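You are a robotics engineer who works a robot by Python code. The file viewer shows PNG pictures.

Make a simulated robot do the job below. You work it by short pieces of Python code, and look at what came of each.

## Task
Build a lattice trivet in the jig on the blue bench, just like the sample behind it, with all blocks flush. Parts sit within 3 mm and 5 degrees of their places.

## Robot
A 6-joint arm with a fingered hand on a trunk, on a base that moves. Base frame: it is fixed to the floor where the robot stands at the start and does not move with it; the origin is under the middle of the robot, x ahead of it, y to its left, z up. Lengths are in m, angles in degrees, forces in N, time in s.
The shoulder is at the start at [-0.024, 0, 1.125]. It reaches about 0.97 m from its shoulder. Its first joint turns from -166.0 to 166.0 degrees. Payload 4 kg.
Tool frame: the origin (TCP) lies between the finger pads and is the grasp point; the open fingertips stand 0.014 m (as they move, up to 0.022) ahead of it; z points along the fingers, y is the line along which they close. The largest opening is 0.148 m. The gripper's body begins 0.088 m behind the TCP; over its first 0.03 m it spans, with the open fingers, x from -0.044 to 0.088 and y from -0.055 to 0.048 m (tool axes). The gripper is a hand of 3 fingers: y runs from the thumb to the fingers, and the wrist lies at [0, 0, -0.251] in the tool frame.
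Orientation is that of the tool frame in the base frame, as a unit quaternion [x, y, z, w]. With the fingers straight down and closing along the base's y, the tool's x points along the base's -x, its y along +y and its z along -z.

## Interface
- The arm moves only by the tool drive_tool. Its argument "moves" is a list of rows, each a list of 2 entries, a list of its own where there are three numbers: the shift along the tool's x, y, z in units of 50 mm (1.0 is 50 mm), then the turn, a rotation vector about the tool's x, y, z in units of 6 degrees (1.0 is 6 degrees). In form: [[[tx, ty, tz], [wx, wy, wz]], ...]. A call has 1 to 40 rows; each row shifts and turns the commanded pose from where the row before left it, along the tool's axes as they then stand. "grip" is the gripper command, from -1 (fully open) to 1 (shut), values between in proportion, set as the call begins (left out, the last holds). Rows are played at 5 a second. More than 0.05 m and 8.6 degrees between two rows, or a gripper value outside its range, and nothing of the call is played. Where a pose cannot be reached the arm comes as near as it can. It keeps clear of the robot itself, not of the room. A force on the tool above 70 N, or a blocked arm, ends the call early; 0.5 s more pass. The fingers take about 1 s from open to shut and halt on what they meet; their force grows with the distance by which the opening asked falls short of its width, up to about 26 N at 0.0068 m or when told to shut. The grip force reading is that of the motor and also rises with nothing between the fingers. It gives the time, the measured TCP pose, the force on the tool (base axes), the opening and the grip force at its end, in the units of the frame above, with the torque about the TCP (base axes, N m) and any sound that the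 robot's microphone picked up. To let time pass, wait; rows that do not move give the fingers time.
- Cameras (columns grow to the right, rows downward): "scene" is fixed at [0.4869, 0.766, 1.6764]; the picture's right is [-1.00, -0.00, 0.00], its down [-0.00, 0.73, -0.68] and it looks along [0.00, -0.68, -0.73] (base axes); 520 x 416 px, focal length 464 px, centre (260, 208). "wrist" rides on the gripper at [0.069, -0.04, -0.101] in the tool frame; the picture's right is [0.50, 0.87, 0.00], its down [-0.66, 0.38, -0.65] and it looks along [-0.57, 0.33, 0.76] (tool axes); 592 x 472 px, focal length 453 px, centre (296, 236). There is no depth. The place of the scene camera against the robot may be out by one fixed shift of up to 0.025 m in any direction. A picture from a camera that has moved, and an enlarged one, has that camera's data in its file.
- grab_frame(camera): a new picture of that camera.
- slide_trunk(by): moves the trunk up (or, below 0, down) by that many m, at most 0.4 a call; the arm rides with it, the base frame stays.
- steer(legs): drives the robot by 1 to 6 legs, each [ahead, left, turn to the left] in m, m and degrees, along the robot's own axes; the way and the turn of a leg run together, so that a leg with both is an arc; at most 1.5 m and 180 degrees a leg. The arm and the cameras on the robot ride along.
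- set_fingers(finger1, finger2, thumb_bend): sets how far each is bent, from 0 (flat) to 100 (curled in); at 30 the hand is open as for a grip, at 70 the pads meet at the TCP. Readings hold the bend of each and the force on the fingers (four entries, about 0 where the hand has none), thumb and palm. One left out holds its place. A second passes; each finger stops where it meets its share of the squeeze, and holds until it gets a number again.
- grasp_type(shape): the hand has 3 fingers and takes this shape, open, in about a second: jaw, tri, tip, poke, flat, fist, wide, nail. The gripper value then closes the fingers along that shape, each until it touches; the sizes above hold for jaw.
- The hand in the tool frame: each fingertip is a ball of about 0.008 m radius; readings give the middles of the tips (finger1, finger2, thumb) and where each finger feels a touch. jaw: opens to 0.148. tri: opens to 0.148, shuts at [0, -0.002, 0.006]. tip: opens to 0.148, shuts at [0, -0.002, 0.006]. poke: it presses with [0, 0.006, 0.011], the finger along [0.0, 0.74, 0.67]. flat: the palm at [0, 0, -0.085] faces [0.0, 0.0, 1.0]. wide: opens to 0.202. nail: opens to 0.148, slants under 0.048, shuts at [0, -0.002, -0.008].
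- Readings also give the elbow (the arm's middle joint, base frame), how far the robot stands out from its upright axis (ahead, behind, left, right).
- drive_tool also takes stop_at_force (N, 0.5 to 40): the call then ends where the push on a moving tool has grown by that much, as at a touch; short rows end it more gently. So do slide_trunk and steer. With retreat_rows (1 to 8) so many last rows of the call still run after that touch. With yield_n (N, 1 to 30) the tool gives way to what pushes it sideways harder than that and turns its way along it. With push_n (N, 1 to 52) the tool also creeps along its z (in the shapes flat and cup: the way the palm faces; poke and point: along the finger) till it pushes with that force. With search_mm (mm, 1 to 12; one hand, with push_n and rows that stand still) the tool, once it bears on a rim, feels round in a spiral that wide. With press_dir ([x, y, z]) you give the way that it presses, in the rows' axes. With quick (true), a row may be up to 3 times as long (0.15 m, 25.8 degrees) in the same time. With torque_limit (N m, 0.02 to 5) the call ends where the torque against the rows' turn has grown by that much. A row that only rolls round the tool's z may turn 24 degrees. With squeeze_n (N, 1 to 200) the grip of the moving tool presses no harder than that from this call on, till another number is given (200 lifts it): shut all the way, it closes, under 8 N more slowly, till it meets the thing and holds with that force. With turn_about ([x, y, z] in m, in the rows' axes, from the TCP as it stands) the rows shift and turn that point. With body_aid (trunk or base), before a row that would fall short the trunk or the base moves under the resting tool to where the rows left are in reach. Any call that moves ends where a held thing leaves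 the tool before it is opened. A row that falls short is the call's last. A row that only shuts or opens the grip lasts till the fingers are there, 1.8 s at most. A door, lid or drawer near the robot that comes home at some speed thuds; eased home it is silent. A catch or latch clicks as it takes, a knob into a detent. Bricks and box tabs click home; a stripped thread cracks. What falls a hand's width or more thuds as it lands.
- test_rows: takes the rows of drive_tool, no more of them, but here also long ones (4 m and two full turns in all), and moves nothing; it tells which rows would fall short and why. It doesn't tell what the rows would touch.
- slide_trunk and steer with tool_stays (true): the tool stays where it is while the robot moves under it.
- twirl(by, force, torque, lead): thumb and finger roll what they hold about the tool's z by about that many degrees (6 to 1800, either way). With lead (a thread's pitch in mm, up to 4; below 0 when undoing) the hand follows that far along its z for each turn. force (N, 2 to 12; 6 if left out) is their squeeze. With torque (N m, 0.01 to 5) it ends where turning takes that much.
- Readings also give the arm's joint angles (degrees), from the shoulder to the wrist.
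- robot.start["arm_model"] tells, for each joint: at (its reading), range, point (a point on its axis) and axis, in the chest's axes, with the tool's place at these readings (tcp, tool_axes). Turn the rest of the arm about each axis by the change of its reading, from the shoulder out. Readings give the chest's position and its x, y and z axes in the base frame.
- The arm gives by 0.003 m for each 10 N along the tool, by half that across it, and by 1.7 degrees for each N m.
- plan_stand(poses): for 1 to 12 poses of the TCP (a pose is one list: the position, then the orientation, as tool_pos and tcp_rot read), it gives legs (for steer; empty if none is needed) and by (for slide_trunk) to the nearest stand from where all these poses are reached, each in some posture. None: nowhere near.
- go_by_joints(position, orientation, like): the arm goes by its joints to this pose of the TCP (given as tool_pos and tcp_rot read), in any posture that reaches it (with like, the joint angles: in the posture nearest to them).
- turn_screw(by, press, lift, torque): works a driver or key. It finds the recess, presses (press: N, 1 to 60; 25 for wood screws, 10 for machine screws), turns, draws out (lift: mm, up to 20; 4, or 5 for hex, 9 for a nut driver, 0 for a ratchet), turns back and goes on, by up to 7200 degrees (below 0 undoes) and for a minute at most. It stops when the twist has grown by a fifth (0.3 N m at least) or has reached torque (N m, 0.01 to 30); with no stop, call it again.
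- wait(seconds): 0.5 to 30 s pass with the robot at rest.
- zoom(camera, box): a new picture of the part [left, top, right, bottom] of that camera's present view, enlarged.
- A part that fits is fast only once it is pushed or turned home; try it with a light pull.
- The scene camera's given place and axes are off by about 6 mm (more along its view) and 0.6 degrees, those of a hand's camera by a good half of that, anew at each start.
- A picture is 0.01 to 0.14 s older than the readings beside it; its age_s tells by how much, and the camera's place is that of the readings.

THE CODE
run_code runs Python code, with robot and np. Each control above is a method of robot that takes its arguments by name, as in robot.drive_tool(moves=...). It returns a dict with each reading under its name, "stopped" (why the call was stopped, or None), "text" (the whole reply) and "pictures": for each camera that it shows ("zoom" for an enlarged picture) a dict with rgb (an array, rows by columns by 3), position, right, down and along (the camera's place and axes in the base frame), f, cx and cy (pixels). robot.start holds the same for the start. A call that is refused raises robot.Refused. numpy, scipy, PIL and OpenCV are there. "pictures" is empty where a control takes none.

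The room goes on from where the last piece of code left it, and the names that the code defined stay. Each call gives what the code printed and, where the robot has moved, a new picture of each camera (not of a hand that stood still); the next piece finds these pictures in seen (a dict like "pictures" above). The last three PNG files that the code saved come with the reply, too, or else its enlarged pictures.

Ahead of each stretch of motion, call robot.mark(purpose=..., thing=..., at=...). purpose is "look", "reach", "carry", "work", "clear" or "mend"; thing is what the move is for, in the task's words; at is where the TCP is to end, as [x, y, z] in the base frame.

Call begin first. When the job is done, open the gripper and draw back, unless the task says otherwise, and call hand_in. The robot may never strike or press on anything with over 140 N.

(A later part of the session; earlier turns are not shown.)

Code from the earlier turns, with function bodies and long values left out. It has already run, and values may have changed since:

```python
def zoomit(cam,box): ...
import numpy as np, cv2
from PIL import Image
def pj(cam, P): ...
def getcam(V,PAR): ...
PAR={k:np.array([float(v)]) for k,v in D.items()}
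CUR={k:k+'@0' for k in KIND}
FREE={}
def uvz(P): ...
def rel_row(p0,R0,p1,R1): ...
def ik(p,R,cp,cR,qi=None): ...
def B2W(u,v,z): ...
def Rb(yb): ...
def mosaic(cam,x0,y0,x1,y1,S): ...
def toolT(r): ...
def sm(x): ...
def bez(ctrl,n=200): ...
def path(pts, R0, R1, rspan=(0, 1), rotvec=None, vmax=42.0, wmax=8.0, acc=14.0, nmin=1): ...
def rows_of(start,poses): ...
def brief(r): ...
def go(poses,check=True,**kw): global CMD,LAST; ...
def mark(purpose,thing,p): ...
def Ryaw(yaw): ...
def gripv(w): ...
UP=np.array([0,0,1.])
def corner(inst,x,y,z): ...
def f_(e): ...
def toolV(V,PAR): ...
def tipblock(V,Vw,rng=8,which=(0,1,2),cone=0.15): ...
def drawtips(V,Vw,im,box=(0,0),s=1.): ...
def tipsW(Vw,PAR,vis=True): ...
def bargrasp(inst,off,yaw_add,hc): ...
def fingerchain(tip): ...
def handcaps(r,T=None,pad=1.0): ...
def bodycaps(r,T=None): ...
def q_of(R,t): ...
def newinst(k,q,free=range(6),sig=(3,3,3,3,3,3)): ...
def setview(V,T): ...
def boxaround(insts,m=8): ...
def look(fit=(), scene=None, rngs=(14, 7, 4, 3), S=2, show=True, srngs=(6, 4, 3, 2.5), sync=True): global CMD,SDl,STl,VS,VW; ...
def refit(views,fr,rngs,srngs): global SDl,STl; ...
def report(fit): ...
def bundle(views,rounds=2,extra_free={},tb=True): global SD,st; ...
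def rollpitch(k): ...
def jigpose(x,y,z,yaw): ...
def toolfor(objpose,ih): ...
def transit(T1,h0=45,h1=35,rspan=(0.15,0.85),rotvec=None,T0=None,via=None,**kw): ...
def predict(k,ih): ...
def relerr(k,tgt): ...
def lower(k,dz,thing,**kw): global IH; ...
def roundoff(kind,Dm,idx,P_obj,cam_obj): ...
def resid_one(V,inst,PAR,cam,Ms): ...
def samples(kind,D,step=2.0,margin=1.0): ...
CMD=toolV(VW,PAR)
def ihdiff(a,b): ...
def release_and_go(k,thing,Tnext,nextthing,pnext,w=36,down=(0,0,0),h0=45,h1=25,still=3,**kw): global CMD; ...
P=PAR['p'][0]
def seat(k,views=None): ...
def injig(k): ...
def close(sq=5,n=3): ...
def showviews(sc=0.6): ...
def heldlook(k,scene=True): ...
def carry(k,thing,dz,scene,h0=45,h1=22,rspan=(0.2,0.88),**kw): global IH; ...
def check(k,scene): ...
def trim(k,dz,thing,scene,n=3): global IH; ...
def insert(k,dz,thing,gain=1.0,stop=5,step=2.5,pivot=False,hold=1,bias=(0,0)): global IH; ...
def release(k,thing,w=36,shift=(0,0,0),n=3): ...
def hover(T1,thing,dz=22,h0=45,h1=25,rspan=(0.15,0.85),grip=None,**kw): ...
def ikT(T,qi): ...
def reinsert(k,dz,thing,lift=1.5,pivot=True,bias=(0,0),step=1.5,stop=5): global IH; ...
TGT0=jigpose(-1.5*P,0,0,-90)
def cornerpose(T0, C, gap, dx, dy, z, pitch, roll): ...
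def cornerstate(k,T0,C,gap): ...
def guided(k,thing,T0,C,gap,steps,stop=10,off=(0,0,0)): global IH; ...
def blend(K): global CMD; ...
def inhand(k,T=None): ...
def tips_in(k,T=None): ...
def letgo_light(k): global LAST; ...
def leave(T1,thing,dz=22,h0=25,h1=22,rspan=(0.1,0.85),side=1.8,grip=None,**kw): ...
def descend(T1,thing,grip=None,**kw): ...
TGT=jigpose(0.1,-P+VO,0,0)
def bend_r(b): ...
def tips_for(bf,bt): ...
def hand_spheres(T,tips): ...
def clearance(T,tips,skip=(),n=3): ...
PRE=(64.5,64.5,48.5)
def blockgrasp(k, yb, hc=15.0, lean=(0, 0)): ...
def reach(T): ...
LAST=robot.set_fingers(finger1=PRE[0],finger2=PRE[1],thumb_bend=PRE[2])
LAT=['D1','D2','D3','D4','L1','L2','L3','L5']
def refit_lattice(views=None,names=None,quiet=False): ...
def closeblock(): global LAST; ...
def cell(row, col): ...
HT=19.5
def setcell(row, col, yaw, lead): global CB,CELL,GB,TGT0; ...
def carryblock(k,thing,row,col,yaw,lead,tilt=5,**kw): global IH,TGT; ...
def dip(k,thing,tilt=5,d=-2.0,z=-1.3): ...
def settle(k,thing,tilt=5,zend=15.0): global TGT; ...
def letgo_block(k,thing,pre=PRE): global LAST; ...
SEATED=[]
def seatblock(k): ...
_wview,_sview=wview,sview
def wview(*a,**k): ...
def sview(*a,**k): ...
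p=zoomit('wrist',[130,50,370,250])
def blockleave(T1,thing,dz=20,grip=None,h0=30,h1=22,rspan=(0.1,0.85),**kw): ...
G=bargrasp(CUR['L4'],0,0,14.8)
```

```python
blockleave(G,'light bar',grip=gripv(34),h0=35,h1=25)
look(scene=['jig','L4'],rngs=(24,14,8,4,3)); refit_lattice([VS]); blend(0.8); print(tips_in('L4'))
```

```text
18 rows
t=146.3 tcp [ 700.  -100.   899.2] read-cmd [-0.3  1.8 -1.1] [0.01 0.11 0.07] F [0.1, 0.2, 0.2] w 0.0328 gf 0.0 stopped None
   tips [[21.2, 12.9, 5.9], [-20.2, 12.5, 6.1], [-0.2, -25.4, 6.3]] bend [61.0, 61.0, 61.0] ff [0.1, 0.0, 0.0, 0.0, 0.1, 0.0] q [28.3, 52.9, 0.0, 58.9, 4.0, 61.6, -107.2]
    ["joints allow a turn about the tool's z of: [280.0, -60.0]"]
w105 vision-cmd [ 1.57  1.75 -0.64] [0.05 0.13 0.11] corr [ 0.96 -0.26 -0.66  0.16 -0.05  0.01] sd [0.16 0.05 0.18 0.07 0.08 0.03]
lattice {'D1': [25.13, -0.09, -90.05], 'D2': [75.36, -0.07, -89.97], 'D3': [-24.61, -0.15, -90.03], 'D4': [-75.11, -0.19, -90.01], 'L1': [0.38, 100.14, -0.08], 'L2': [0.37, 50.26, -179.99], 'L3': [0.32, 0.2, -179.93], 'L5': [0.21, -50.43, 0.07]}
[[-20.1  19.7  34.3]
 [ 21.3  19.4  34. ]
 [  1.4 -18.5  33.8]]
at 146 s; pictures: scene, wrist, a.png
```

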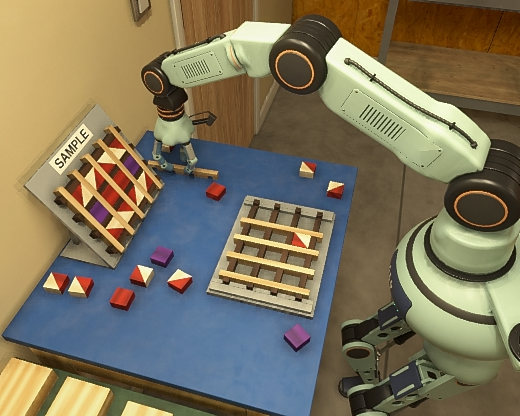

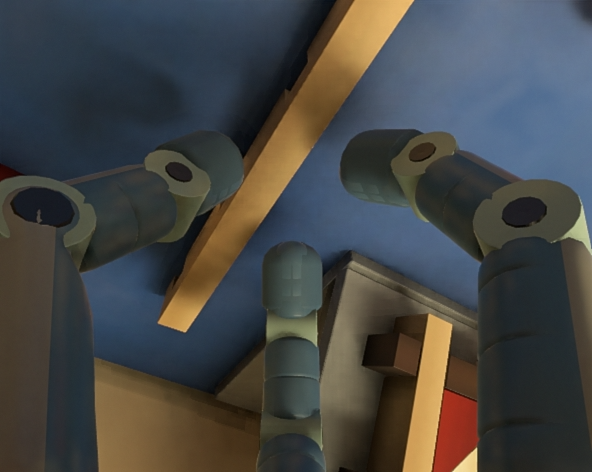

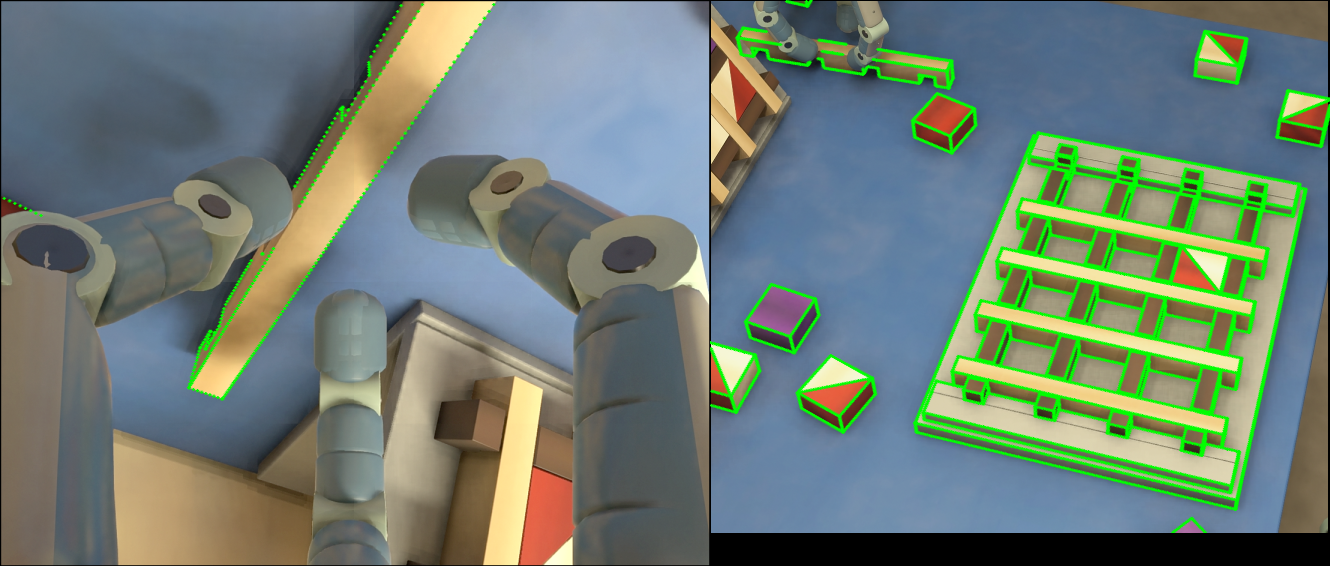

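```python
descend(G,'light bar'); close(8,n=6); heldlook('L4'); blend(0.6)
TGT=jigpose(0.2,-2*P-0.12,0,0)
_=carry('L4','light bar',23,['L4','jig'],h0=50,h1=18,rspan=(0.2,0.88)); blend(0.8); print(tips_in('L4'))
```

```text
4 rows
t=147.4 tcp [ 698.4 -101.2  881. ] read-cmd [-1.9  0.6  0.7] [0.01 0.11 0.07] F [0.0, -1.1, 0.2] w 0.0328 gf 0.2 stopped None
   tips [[21.2, 12.9, 5.9], [-20.2, 12.5, 6.1], [-0.2, -25.4, 6.3]] bend [61.0, 61.0, 61.0] ff [0.0, 0.0, 0.0, 0.0, 0.0, 0.0] q [28.4, 54.6, 0.0, 58.8, 4.0, 59.9, -107.4]
    ["joints allow a turn about the tool's z of: [280.0, -60.0]"]
6 rows
t=149.3 tcp [ 698.4 -101.2  881. ] read-cmd [-1.9  0.6  0.7] [0.   0.   0.07] F [-0.2, 0.4, 0.2] w 0.0151 gf 8.1 stopped None
   tips [[7.7, 6.2, 3.8], [-7.3, 5.9, 4.5], [-0.2, -18.2, 6.4]] bend [70.0, 70.0, 65.0] ff [5.2, 4.7, 0.0, 0.0, 8.7, 0.0] q [28.4, 54.6, 0.0, 58.9, 4.0, 59.9, -107.4]
    ['mean force: [-0.07, -0.01, -0.07]', 'touch: [[0.0061, 0.0021, 0.0048], [-0.0074, 0.0011, 0.0045], [-0.0007, -0.0127, 0.0058]]', "joints allow a turn about the tool's z of: [280.0, -60.0]"]
w107 vision-cmd [1.   0.01 0.71] [-0.15  0.21  0.07] corr [ 0.35  0.49 -0.39  0.02  0.04  0.03] sd [0.17 0.4  0.37 0.1  0.08 0.08]
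   L4@79 [ 699.38 -106.14    1.07    2.91   -0.41  -13.61] sd [0.1  0.4  0.36 0.13 0.07 0.07] {'w107': (280, 0.22, 0.99), 's108': (227, 0.33, 0.95)}
   moved [ 0.11  0.36  1.07  2.91 -0.41 -0.67] pitch(+x end up) -0.29 roll(+y side up) 2.93 tips [[-7.0, 11.6, 16.0], [8.0, 11.4, 15.4], [1.2, -12.8, 14.8]]
14 rows
t=152.6 tcp [441.7  60.6 911.3] read-cmd [-0.4 -0.4 -3. ] [-0.25 -0.29 -0.06] F [0.6, 0.4, -0.3] w 0.0153 gf 7.8 stopped None
   tips [[7.7, 6.5, 4.1], [-7.4, 5.8, 4.0], [-0.2, -18.2, 6.4]] bend [70.0, 70.0, 65.0] ff [5.5, 5.2, 0.1, 0.0, 10.3, 0.0] q [23.0, 15.0, 0.0, 132.8, -0.4, 24.2, -97.8]
    ['touch: [[0.0073, 0.0005, 0.0061], [-0.008, -0.0001, 0.0057], [0.0005, -0.0128, 0.006]]', "joints allow a turn about the tool's z of: [270.0, -70.0]"]
w109 vision-cmd [ 1.33 -0.76 -2.95] [-0.23 -0.46 -0.11] corr [ 2.15 -0.46 -1.18  0.01 -0.01 -0.  ] sd [0.03 0.02 0.04 0.02 0.02 0.01]
   L4@80 [441.    54.04  31.76  -0.16   0.59 -14.66] sd [0.06 0.03 0.04 0.1  0.04 0.02] {'w109': (272, 0.25, 0.98), 's110': (181, 0.49, 0.99)}
   part-target in part axes: d [ 1.53 -1.34 20.17] roll,pitch,yaw [-0.31  0.53  0.6 ]
   in-hand change [ 0.12 -0.92 -0.08] [-0.2   1.04  0.71]
[[ -7.   12.8  15.5]
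 [  8.1  12.1  15.9]
 [  0.9 -12.   14.6]]
at 153 s; pictures: scene, wrist, a.png
```

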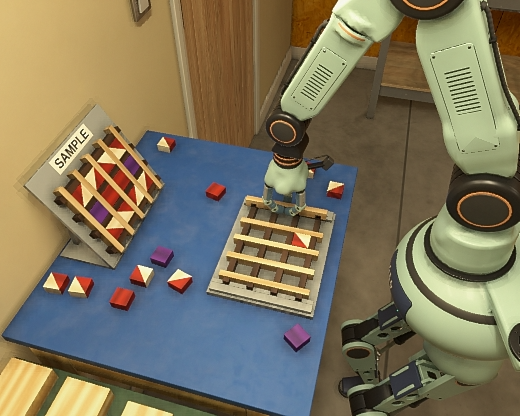

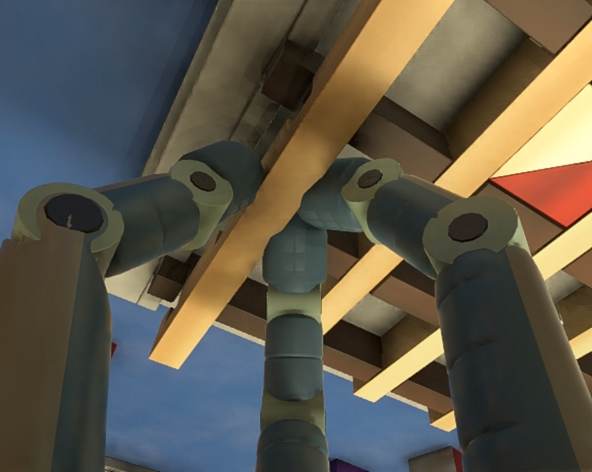

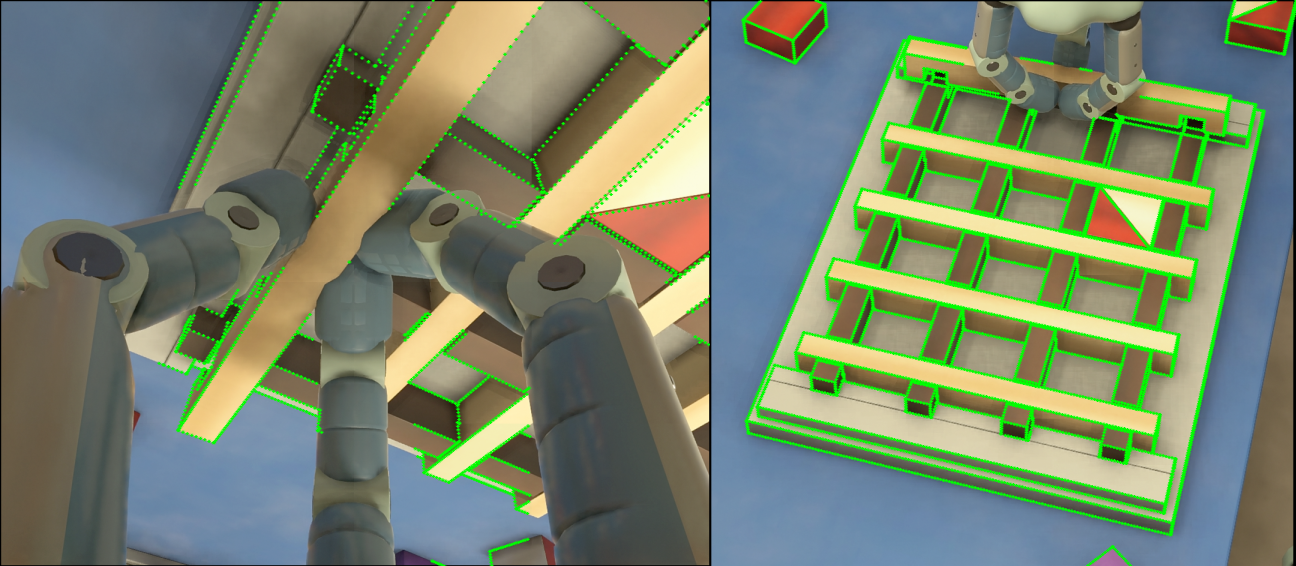

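```python
r=insert('L4',6.5,'light bar',hold=2,step=2.8,stop=6); _=check('L4',['L4','jig']); print(tips_in('L4'))
```

```text
STOP stopped in row 8: the force on the tool changed by as much as was asked; the commanded pose now lies on the row's line, as far along as the tool got
8 rows
t=155.0 tcp [439.4  62.2 900.4] read-cmd [0. 0. 0.] [0. 0. 0.] F [1.1, 0.6, 1.3] w 0.0159 gf 8.8 stopped stopped in row 8: the force on the tool changed by as much as was asked; the commanded pose now lies on the row's line, as far along as the tool got
   tips [[7.7, 6.5, 4.1], [-7.4, 5.8, 4.0], [-0.2, -18.2, 6.4]] bend [70.0, 70.0, 65.0] ff [5.9, 5.5, 0.0, 0.1, 10.2, 0.1] q [23.0, 16.2, 0.0, 133.8, 0.1, 21.6, -97.8]
    ['touch: [[0.008, 0.0004, 0.0077], [-0.008, -0.0004, 0.006], [-0.0004, -0.013, 0.0068]]', "joints allow a turn about the tool's z of: [270.0, -70.0]", "stopped in row 8: the force on the tool changed by as much as was asked; the commanded pose now lies on the row's line, as far along as the tool got"]
w111 vision-cmd [ 1.31 -0.73  0.61] [ 0.02 -0.07  0.01] corr [ 1.08 -0.55 -0.35 -0.08 -0.11  0.08] sd [0.03 0.02 0.04 0.02 0.02 0.01]
   L4@81 [438.46  55.43  21.54  -0.21  -0.   -15.18] sd [0.06 0.04 0.04 0.11 0.04 0.02] {'w111': (253, 0.24, 0.99), 's112': (178, 0.18, 1.0)}
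   part-target in part axes: d [-1.28 -0.66  9.95] roll,pitch,yaw [-0.2  -0.05  0.07]
   in-hand change [-0.04  0.18 -0.12] [-0.06 -0.12 -0.13]
[[ -7.   12.6  15.4]
 [  8.1  12.   15.8]
 [  1.  -12.2  14.5]]
at 155 s; pictures: scene, wrist, a.png
```

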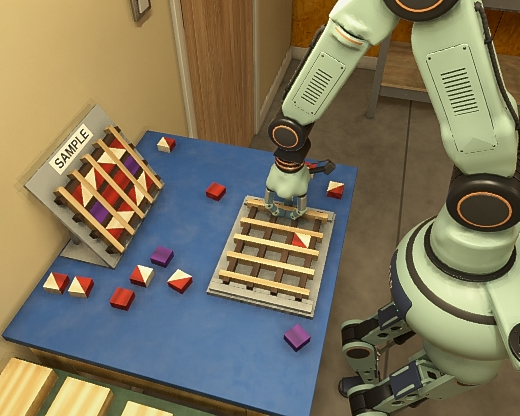

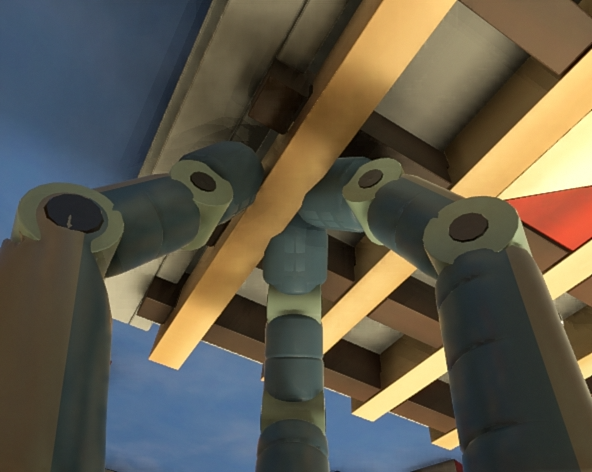

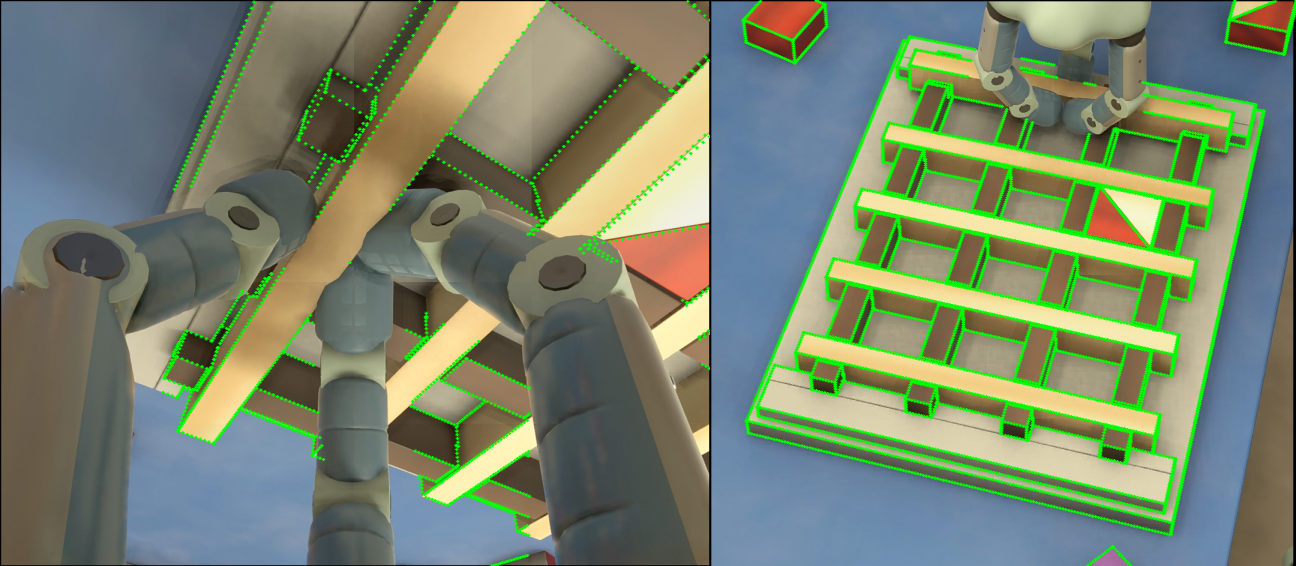

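```python
r=reinsert('L4',6.8,'light bar',lift=0.6,pivot=False,step=1.4,stop=7,bias=(-0.1,0)); _=check('L4',['L4','jig']); print(tips_in('L4'))
```

```text
5 rows
t=156.4 tcp [440.2  63.1 897.2] read-cmd [-1.8  1.4 -0.7] [ 0.34 -0.   -0.05] F [-0.7, 0.1, 1.4] w 0.0155 gf 7.6 stopped None
   tips [[7.7, 6.5, 4.1], [-7.4, 5.8, 4.0], [-0.2, -18.2, 6.4]] bend [70.0, 70.0, 65.0] ff [5.5, 5.7, 0.0, 0.2, 10.1, 0.0] q [23.1, 16.8, 0.0, 133.5, 1.4, 21.4, -99.1]
    ['touch: [[0.0086, 0.0003, 0.0055], [-0.0097, 0.001, 0.0051], [-0.0001, -0.0136, 0.0069]]', "joints allow a turn about the tool's z of: [270.0, -70.0]"]
w113 vision-cmd [0.34 0.37 0.03] [ 0.35 -0.03  0.09] corr [ 1.26 -1.28 -0.96 -0.   -0.08  0.02] sd [0.03 0.02 0.04 0.02 0.02 0.01]
   L4@82 [439.87  56.05  18.16   0.21   0.72 -15.15] sd [0.07 0.04 0.04 0.11 0.04 0.02] {'w113': (249, 0.22, 1.0), 's114': (166, 0.22, 0.98)}
   part-target in part axes: d [-0.09  0.3   6.57] roll,pitch,yaw [0.01 0.75 0.1 ]
   in-hand change [ 0.21 -0.26  0.23] [-0.33  0.69  0.02]
[[ -7.   12.8  15.6]
 [  8.1  12.1  16.2]
 [  1.  -12.   14.7]]
at 156 s; pictures: scene, wrist, a.png
```

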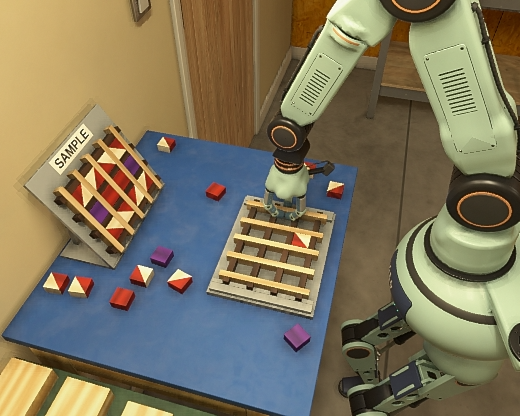

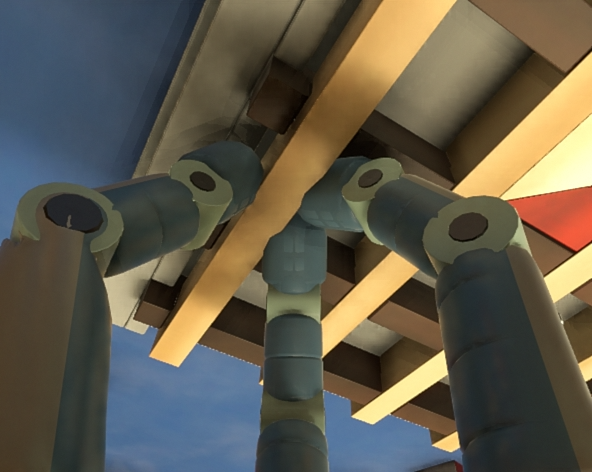

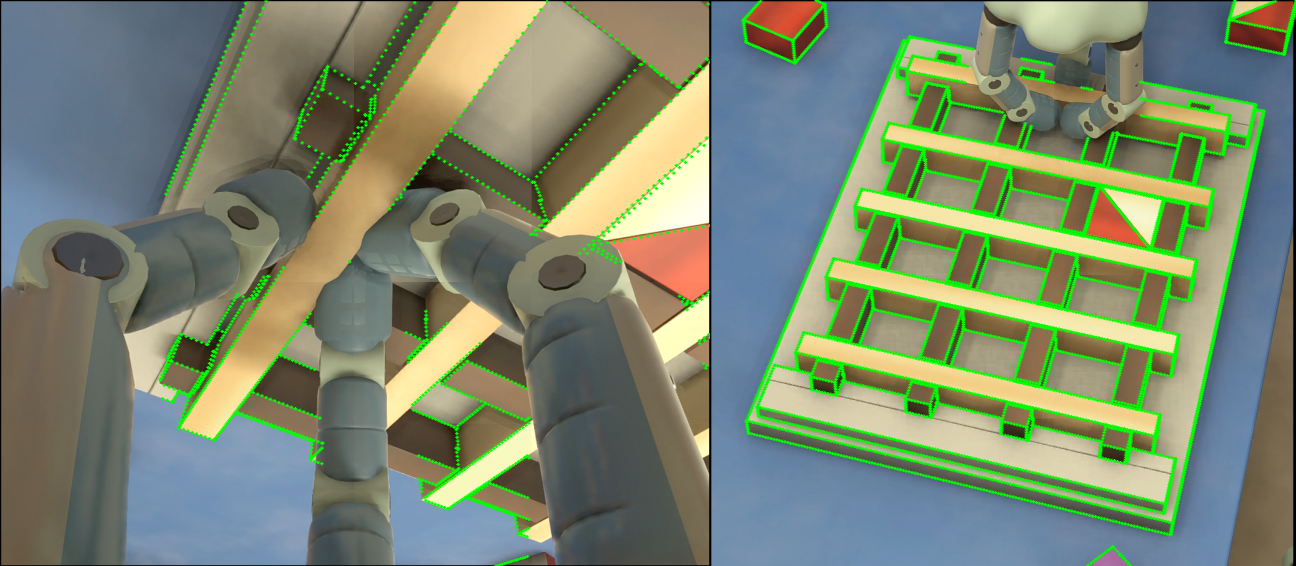

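```python
blend(0.6); YC=-18.5
mark('clear','light bar',CMD[0]+UP*16)
LAST=robot.set_fingers(finger1=PRE[0],finger2=PRE[1],thumb_bend=PRE[2]); brief(LAST)
newinst('L4',q_of(*TGT),sig=(2,2,3,3,3,2))
G=blockgrasp('R2',0,hc=15.3,lean=(3,0)); leave(G,'red block',dz=20,h0=28,h1=22,side=1.2,rspan=(0.1,0.8))
look(fit=['L4'],scene=['jig','R2'],rngs=(24,14,8,4,3),srngs=(12,8,5,3,2.5)); relerr('L4',TGT); seat('L4',[VS]); LAT.append('L4'); refit_lattice([VS]); blend(0.8); print(tips_in('R2'))
```

```text
t=157.6 tcp [440.3  63.1 897.4] read-cmd [-1.9  1.2 -0.5] [ 0.13  0.01 -0.1 ] F [0.2, 0.6, 1.0] w 0.0273 gf 1.4 stopped None
   tips [[10.5, 7.6, 2.5], [-11.2, 7.0, 2.0], [0.3, -34.1, 6.7]] bend [69.0, 69.0, 57.0] ff [1.3, 1.3, 0.0, 0.1, 0.0, 0.0] q [23.1, 16.8, 0.0, 133.5, 1.4, 21.5, -99.1]
    ['mean force: [-0.09, 0.09, 1.09]', 'touch: [[0.0182, 0.0084, 0.0052], [-0.0172, 0.0073, 0.0041], -]']
11 rows
t=160.2 tcp [618.2 -11.6 898.7] read-cmd [ 0.1  0.2 -1.1] [-0.29  0.12  0.05] F [-0.7, -0.9, -0.1] w 0.0455 gf 0.1 stopped None
   tips [[16.5, 9.7, 6.0], [-16.9, 9.9, 6.1], [0.1, -49.5, 6.8]] bend [64.0, 64.0, 48.0] ff [0.1, 0.1, 0.0, 0.0, 0.0, 0.0] q [22.7, 36.6, 0.0, 92.3, -0.4, 44.5, -83.0]
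    ["joints allow a turn about the tool's z of: [250.0, -90.0]"]
w115 vision-cmd [ 2.1  -0.58 -1.34] [-0.37  0.07  0.17] corr [ 1.74 -0.43  0.03 -0.06 -0.    0.04] sd [0.08 0.06 0.13 0.09 0.1  0.07]
   L4@83 [440.09  56.81  12.73   0.09   0.27 -15.52] sd [0.08 0.96 1.06 0.25 0.48 0.43] {'s116': (279, 0.15, 1.0)}
   part-target in part axes: d [-0.07  1.09  1.14] roll,pitch,yaw [ 0.01  0.28 -0.27]
seated L4@83 [   0.36 -100.25   -0.      0.      0.     -0.01] {'s116': (278, 0.19, 1.0)}
lattice {'D1': [25.31, 0.33, -90.04], 'D2': [75.38, 0.25, -90.0], 'D3': [-24.81, 0.15, -90.03], 'D4': [-75.03, -0.16, -89.98], 'L1': [0.39, 99.95, -0.02], 'L2': [0.38, 49.88, 180.0], 'L3': [0.35, -0.2, -180.0], 'L5': [0.3, -50.32, 0.01], 'L4': [0.36, -100.25, -0.01]}
[[-14.4  28.6  32.4]
 [ 19.   28.9  32.4]
 [  2.2 -30.5  35.1]]
at 160 s; pictures: scene, wrist, a.png
```

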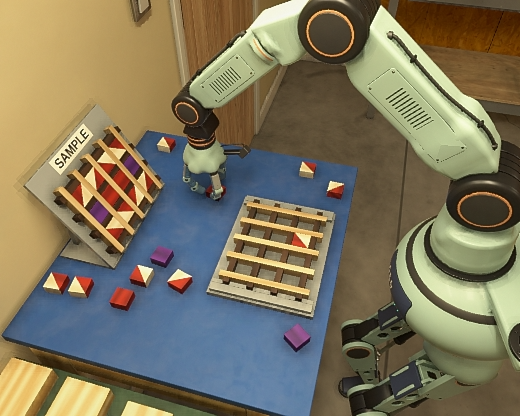

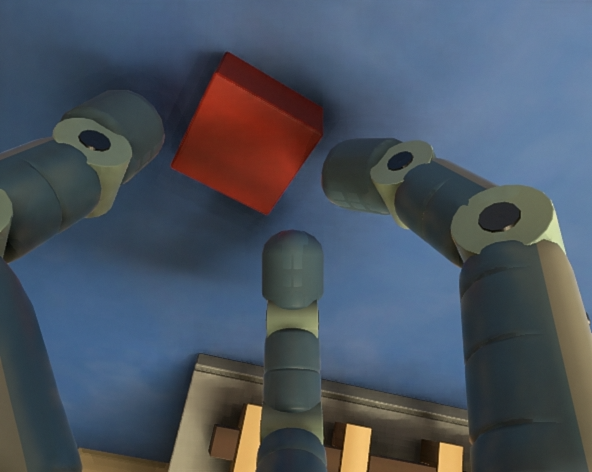

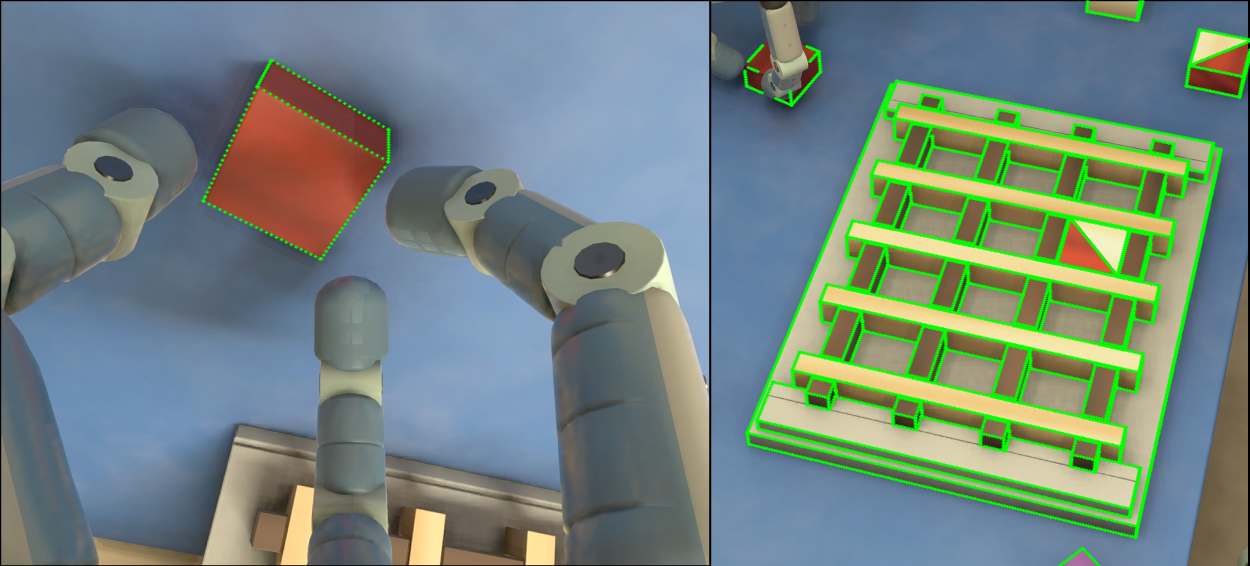

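```python
def grabblock(k,thing):
    descend(G,thing); closeblock(); heldlook(k); blend(0.6); ff=LAST['finger forces']; tp_=tips_in(k)
    assert ff[4]>1.5 and min(ff[0],ff[1])>0.4 and tp_[:,2].max()<18.6 and tp_[:,2].min()>11, 'grip looks odd'
grabblock('R2','red block')
carryblock('R2','red block',1,2,0,(1,1))
```

```text
4 rows
t=161.3 tcp [613.3 -10.7 879.9] read-cmd [-4.8  1.1  0.1] [ 0.15 -0.01 -0.42] F [-0.4, -0.2, 0.4] w 0.0455 gf 0.1 stopped None
   tips [[16.5, 9.7, 6.0], [-16.9, 9.9, 6.1], [0.1, -49.5, 6.8]] bend [64.0, 64.0, 48.0] ff [0.0, 0.1, 0.0, 0.0, 0.0, 0.0] q [22.9, 38.1, 0.0, 93.1, 0.3, 42.4, -83.2]
    ["joints allow a turn about the tool's z of: [250.0, -90.0]"]
t=162.6 tcp [613.3 -10.8 880.3] read-cmd [-4.8  1.   0.5] [ 0.21  0.21 -0.43] F [-0.7, 0.0, 0.6] w 0.0341 gf 5.1 stopped None
   tips [[10.2, 6.6, 5.6], [-10.4, 6.6, 5.0], [-0.4, -41.2, 8.4]] bend [68.0, 68.0, 54.0] ff [3.1, 1.8, 0.0, 0.0, 5.3, 0.0] q [22.9, 38.1, 0.0, 93.1, 0.2, 42.4, -83.1]
    ['mean force: [-0.01, -0.21, 0.48]', 'touch: [[0.0105, 0.0012, 0.0046], [-0.0097, 0.0008, 0.0049], [0.0001, -0.0349, 0.0073]]']
w117 vision-cmd [-1.75  0.78  0.98] [ 0.18  0.15 -0.4 ] corr [ 0.67  0.26 -0.21 -0.   -0.01  0.01] sd [0.15 0.44 0.43 0.1  0.1  0.1 ]
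   R2@93 [609.44 -27.18   0.21   0.52  -0.1  -29.48] sd [0.13 0.45 0.43 0.33 0.37 0.2 ] {'w117': (95, 0.16, 1.0), 's118': (33, 0.26, 0.97)}
   moved [ 0.52  0.98  0.21  0.52 -0.1  -0.11] pitch(+x end up) -0.17 roll(+y side up) 0.51 tips [[-12.2, 24.0, 15.0], [8.5, 23.9, 15.5], [-1.8, -23.9, 15.0]]
cell [  0.23 -25.26] play [0.6 0.6]
reach 384 turn [-3.2  6.6 14.1]
11 rows
t=165.3 tcp [461.9 145.6 918.6] read-cmd [-1.6 -0.8  1. ] [ 0.23 -0.07  0.05] F [0.7, 0.6, -0.4] w 0.0341 gf 5.1 stopped None
   tips [[10.2, 6.6, 5.6], [-10.4, 6.6, 5.0], [-0.4, -41.2, 8.4]] bend [68.0, 68.0, 54.0] ff [3.1, 2.1, 0.1, 0.1, 4.9, 0.1] q [5.7, 16.0, 0.0, 128.4, -11.3, 34.9, -70.7]
    ['touch: [[0.0105, 0.0011, 0.0053], [-0.0108, 0.0005, 0.005], [0.0, -0.0345, 0.007]]', "joints allow a turn about the tool's z of: [240.0, -100.0]"]
w119 vision-cmd [-0.43 -0.19  1.14] [ 0.18 -0.08  0.05] corr [-1.52 -0.66 -1.55  0.   -0.07  0.07] sd [0.02 0.02 0.02 0.02 0.01 0.01]
   R2@94 [458.04 127.48  39.97  -3.02   6.94 -15.74] sd [0.12 0.09 0.17 0.29 0.41 0.17] {'w119': (95, 0.24, 1.0), 's120': (7, 0.83, 1.0)}
   part-target in part axes: d [-0.63 -0.31  1.17] roll,pitch,yaw [ 0.26  0.9  -0.43]
   in-hand change [ 0.2   0.   -0.15] [ 0.07  0.94 -0.5 ]
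cell [  0.26 -25.24] play [0.61 0.62]
   corner dx,dy,z,pitch,roll,yaw [-2.03 -1.98 25.04  5.88  4.76 -0.47]
   tips [[-12.4, 23.9, 14.6], [8.2, 24.0, 15.5], [-1.6, -24.0, 14.9]]
at 165 s; pictures: scene, wrist, a.png
```

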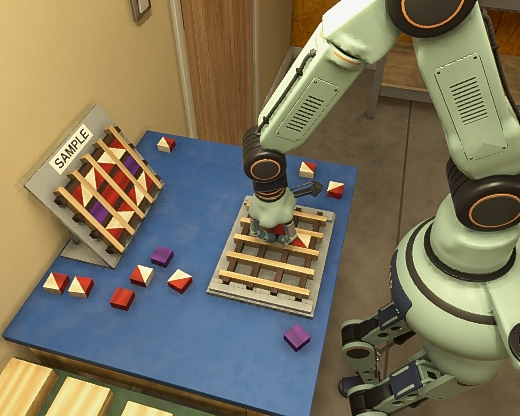

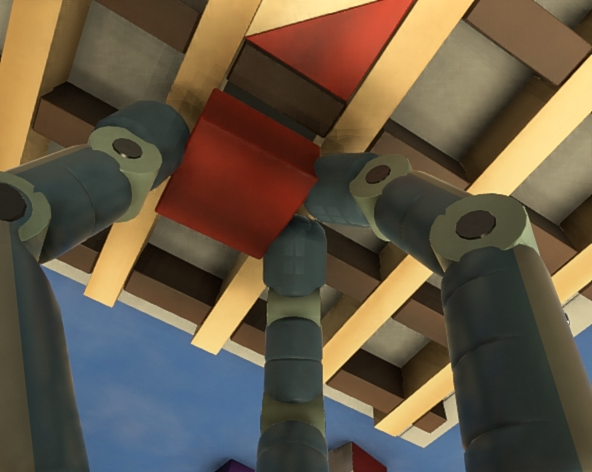

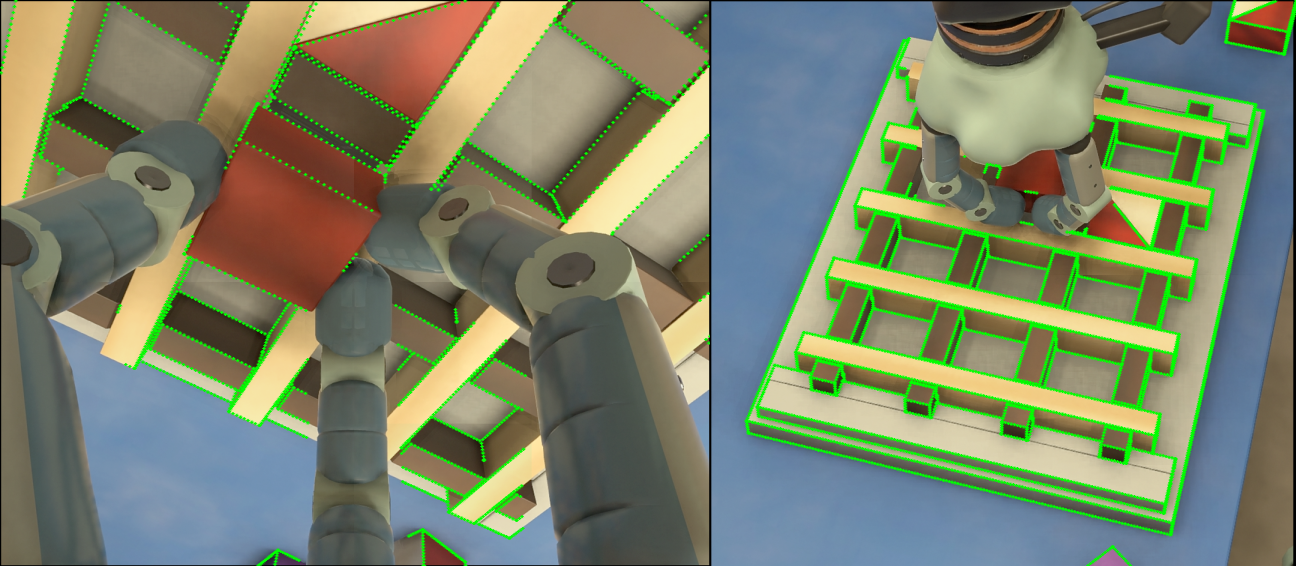

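```python
_brief=brief
def brief(r):
    t,R=toolT(r); print('  t=%.1f'%r['clock'],'F',r['wrist_force'],'ff',[r['finger forces'][j] for j in (0,1,4)],'bend',r['bend'],'' if not r['stopped'] else 'STOPPED',[l for l in r['text'].split('\n') if 'sound' in l or 'thud' in l or 'heard' in l or 'short' in l])
def flushpic(k,name='a.png'):
    cam=getcam(VW,PAR); R_,t_=TGT0; c=pj((cam[0],cam[1],453.,296,236),t_+UP*19.5); p=zoomit('wrist',[float(np.clip(c[0]-125,0,340)),float(np.clip(c[1]-100,0,270)),float(np.clip(c[0]-125,0,340)+250),float(np.clip(c[1]-100,0,270)+200)])
    Image.fromarray((255*(p['rgb']/255.)**0.7).astype(np.uint8)).save(name)
def placeblock(k,thing,pre=PRE):
    s=dip(k,thing); assert s[2]<19.3 and max(s[:2])<0.3 and min(s[:2])>-5, 'corner not in'
    s=settle(k,thing,zend=14.6); assert s[2]<17.2 and max(abs(s[3]),abs(s[4]))<2.0, 'not settled'
    d,e=letgo_block(k,thing,pre); flushpic(k); assert abs(d[2])<2.5, 'not flush?'
    seatblock(k)
placeblock('R2','red block')
```

```text
corner dx,dy,z,pitch,roll,yaw [-2.03 -1.98 25.04  5.88  4.76 -0.47]
3 rows
  t=166.2 F [0.8, -0.2, -0.3] ff [3.0, 2.0, 4.8] bend [68.0, 68.0, 54.0]  []
w121 vision-cmd [ 0.09  0.34 -0.86] [-0.03  0.25 -0.03] corr [-0.1  -0.28  0.09 -0.04 -0.01  0.05] sd [0.02 0.02 0.02 0.02 0.02 0.01]
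   R2@104 [458.26 127.54  31.97  -3.67   6.21 -15.28] sd [0.12 0.09 0.17 0.3  0.41 0.16] {'w121': (96, 0.17, 0.98), 's122': (6, 0.18, 1.0)}
   part-target in part axes: d [ 0.26  0.5  -6.74] roll,pitch,yaw [-0.17  0.03 -0.03]
   in-hand change [-0.14 -0.03  0.13] [-0.08 -0.21 -0.02]
   corner dx,dy,z,pitch,roll,yaw [-1.96 -1.74 17.18  5.03  5.18 -0.03]
   corner dx,dy,z,pitch,roll,yaw [-1.96 -1.74 17.18  5.03  5.18 -0.03]
5 rows
  t=167.7 F [-1.1, 0.2, 1.3] ff [3.2, 2.9, 5.4] bend [69.0, 68.0, 54.0]  []
w123 vision-cmd [ 0.61 -0.49 -0.26] [-0.16 -0.1  -0.1 ] corr [-0.45 -0.46  0.66  0.11  0.05  0.18] sd [0.02 0.02 0.03 0.02 0.01 0.01]
   R2@105 [460.41 127.64  26.4   -0.6   -0.02 -15.18] sd [0.18 0.08 0.18 0.29 0.41 0.15] {'w123': (74, 0.16, 0.97), 's124': (17, 0.63, 0.94)}
   poor: {('w123', 'D1@95'): (111, 2.19, 0.42), ('w123', 'L3@101'): (161, 3.31, 0.11), ('s124', 'D1@95'): (138, 2.23, 0.4), ('s124', 'L3@101'): (229, 2.01, 0.5)}
   part-target in part axes: d [ 0.83 -0.31  0.21] roll,pitch,yaw [-0.58 -0.17  0.08]
   in-hand change [ 0.16 -0.25 -0.41] [-0.46 -0.04  0.18]
   corner dx,dy,z,pitch,roll,yaw [ 0.2  -0.9  14.68 -0.17  0.58  0.08]
  t=168.9 F [-0.3, -0.5, 0.7] ff [0.0, 0.0, 0.0] bend [66.0, 66.0, 48.0]  []
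w125 vision-cmd [ 0.53 -0.23 -0.64] [-0.12 -0.2   0.01] corr [-0.42 -0.41  0.54  0.07 -0.13  0.19] sd [0.02 0.02 0.03 0.02 0.01 0.01]
   R2@106 [459.26 127.73  12.28  -0.73  -1.25 -15.72] sd [0.14 0.1  0.14 0.36 0.38 0.14] {'w125': (102, 0.42, 0.99), 's126': (23, 1.26, 0.57)}
   poor: {('w125', 'L3@101'): (188, 3.22, 0.06), ('s126', 'L3@101'): (217, 1.98, 0.52)}
   part-target in part axes: d [-0.3  -0.53  0.69] roll,pitch,yaw [-0.37 -1.4  -0.46]
at 169 s; pictures: scene, wrist, a.png
```

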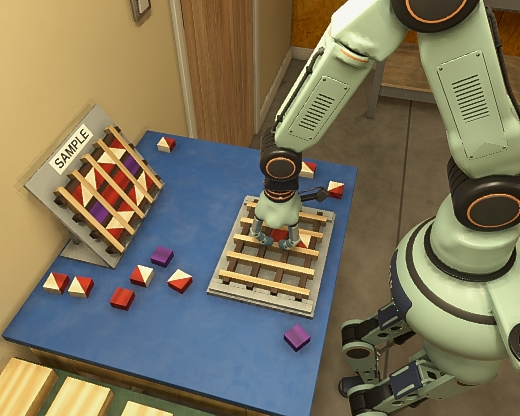

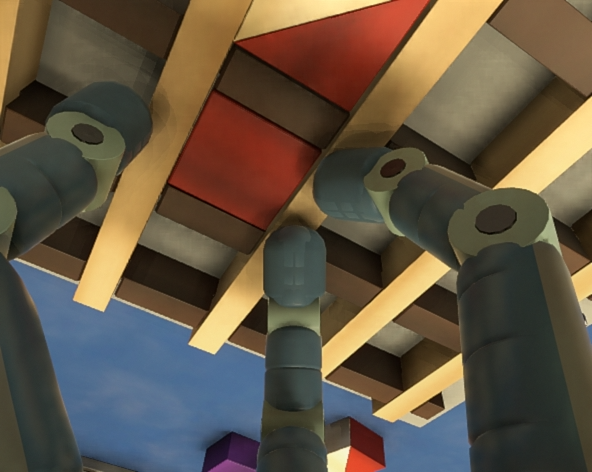

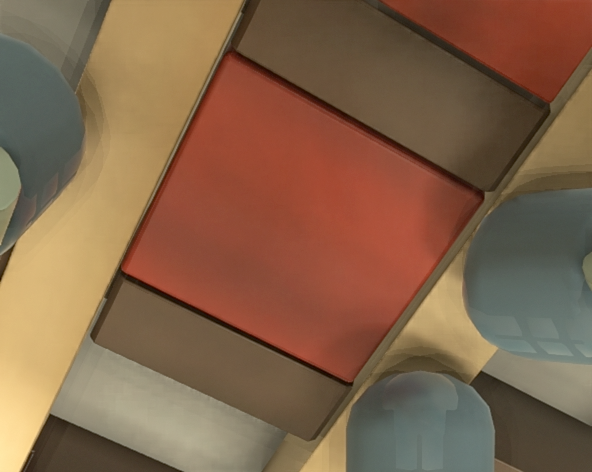

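```python
def nextblock(k,thing,yb,lean=(3,0),hc=15.3,**kw):
    global G
    G=blockgrasp(k,yb,hc=hc,lean=lean); print(k,'reach',reach(G),clearance(G,tips_for(PRE[0],PRE[2]),skip=[k],n=2))
    blockleave(G,thing,**kw)
    look(scene=['jig',k],rngs=(30,18,10,5,3),srngs=(6,4,3,3,2.5)); blend(0.8); tp_=tips_in(k); print('   tips',tp_.tolist())
    n_=STl.get((VW['name'],CUR[k])); assert n_ and n_[0]>40 and n_[2]>0.85, n_
nextblock('B7','red and cream block',0)
grabblock('B7','red and cream block')
carryblock('B7','red and cream block',2,3,180,(1,1))
```

```text
B7 reach 396 [(26.0, 'B8', 'mid0'), (88.4, 'jig', 'prox1')]
11 rows
  t=171.6 F [0.8, -0.5, -0.1] ff [0.0, 0.1, 0.0] bend [64.0, 64.0, 48.0]  []
w127 vision-cmd [-1.24 -0.07 -1.11] [ 0.28  0.06 -0.34] corr [ 1.8  -1.28  0.46 -0.05 -0.   -0.11] sd [0.04 0.03 0.06 0.05 0.03 0.02]
   tips [[17.2, -28.2, 32.0], [-15.5, -27.4, 33.3], [1.1, 30.4, 35.4]]
4 rows
  t=172.8 F [0.4, 0.1, -0.7] ff [0.1, 0.0, 0.0] bend [64.0, 64.0, 48.0]  []
  t=174.1 F [0.2, -0.4, -0.4] ff [1.0, 1.2, 2.2] bend [68.0, 68.0, 53.0]  []
w129 vision-cmd [ 0.4  -0.   -0.65] [-0.2   0.    0.13] corr [ 0.78 -1.1  -0.51 -0.02 -0.08 -0.03] sd [0.05 0.07 0.11 0.08 0.05 0.03]
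   B7@107 [ 378.68 -106.58    0.36    1.      0.47 -195.32] sd [0.07 0.09 0.09 0.23 0.16 0.14] {'w129': (129, 0.47, 0.97), 's130': (62, 0.44, 0.98)}
   moved [ 0.42  0.91  0.36  1.    0.47 -0.44] pitch(+x end up) 0.72 roll(+y side up) -0.84 tips [[11.7, -24.5, 13.6], [-11.1, -25.0, 14.3], [-0.8, 23.7, 15.8]]
cell [-49.92 -75.27] play [0.63 0.5 ]
reach 326 turn [-4.6  5.7  0.2]
11 rows
  t=176.7 F [0.1, 0.4, -1.3] ff [1.1, 1.1, 2.3] bend [68.0, 68.0, 53.0]  []
w131 vision-cmd [-1.01 -0.84 -0.47] [ 0.04 -0.25 -0.08] corr [ 1.14 -0.72  0.03 -0.08 -0.13  0.1 ] sd [0.02 0.02 0.04 0.02 0.02 0.01]
   B7@108 [395.8   91.06  37.72  -4.84   6.55 164.58] sd [0.08 0.08 0.1  0.29 0.16 0.15] {'w131': (128, 0.56, 0.97), 's132': (26, 0.51, 0.96)}
   poor: {('w131', 'L3@101'): (153, 3.11, 0.29), ('s132', 'L3@101'): (281, 1.9, 0.58)}
   part-target in part axes: d [ 0.77  1.51 -1.21] roll,pitch,yaw [ 1.39 -0.05 -0.23]
   in-hand change [ 0.12 -0.47  0.58] [ 1.51 -0.27 -0.14]
cell [-49.99 -75.32] play [0.55 0.51]
   corner dx,dy,z,pitch,roll,yaw [-2.28 -3.34 22.55  5.06  6.63 -0.26]
   tips [[11.7, -24.6, 15.0], [-11.0, -25.1, 15.8], [-1.1, 25.0, 15.1]]
at 177 s; pictures: scene, wrist, a.png
```

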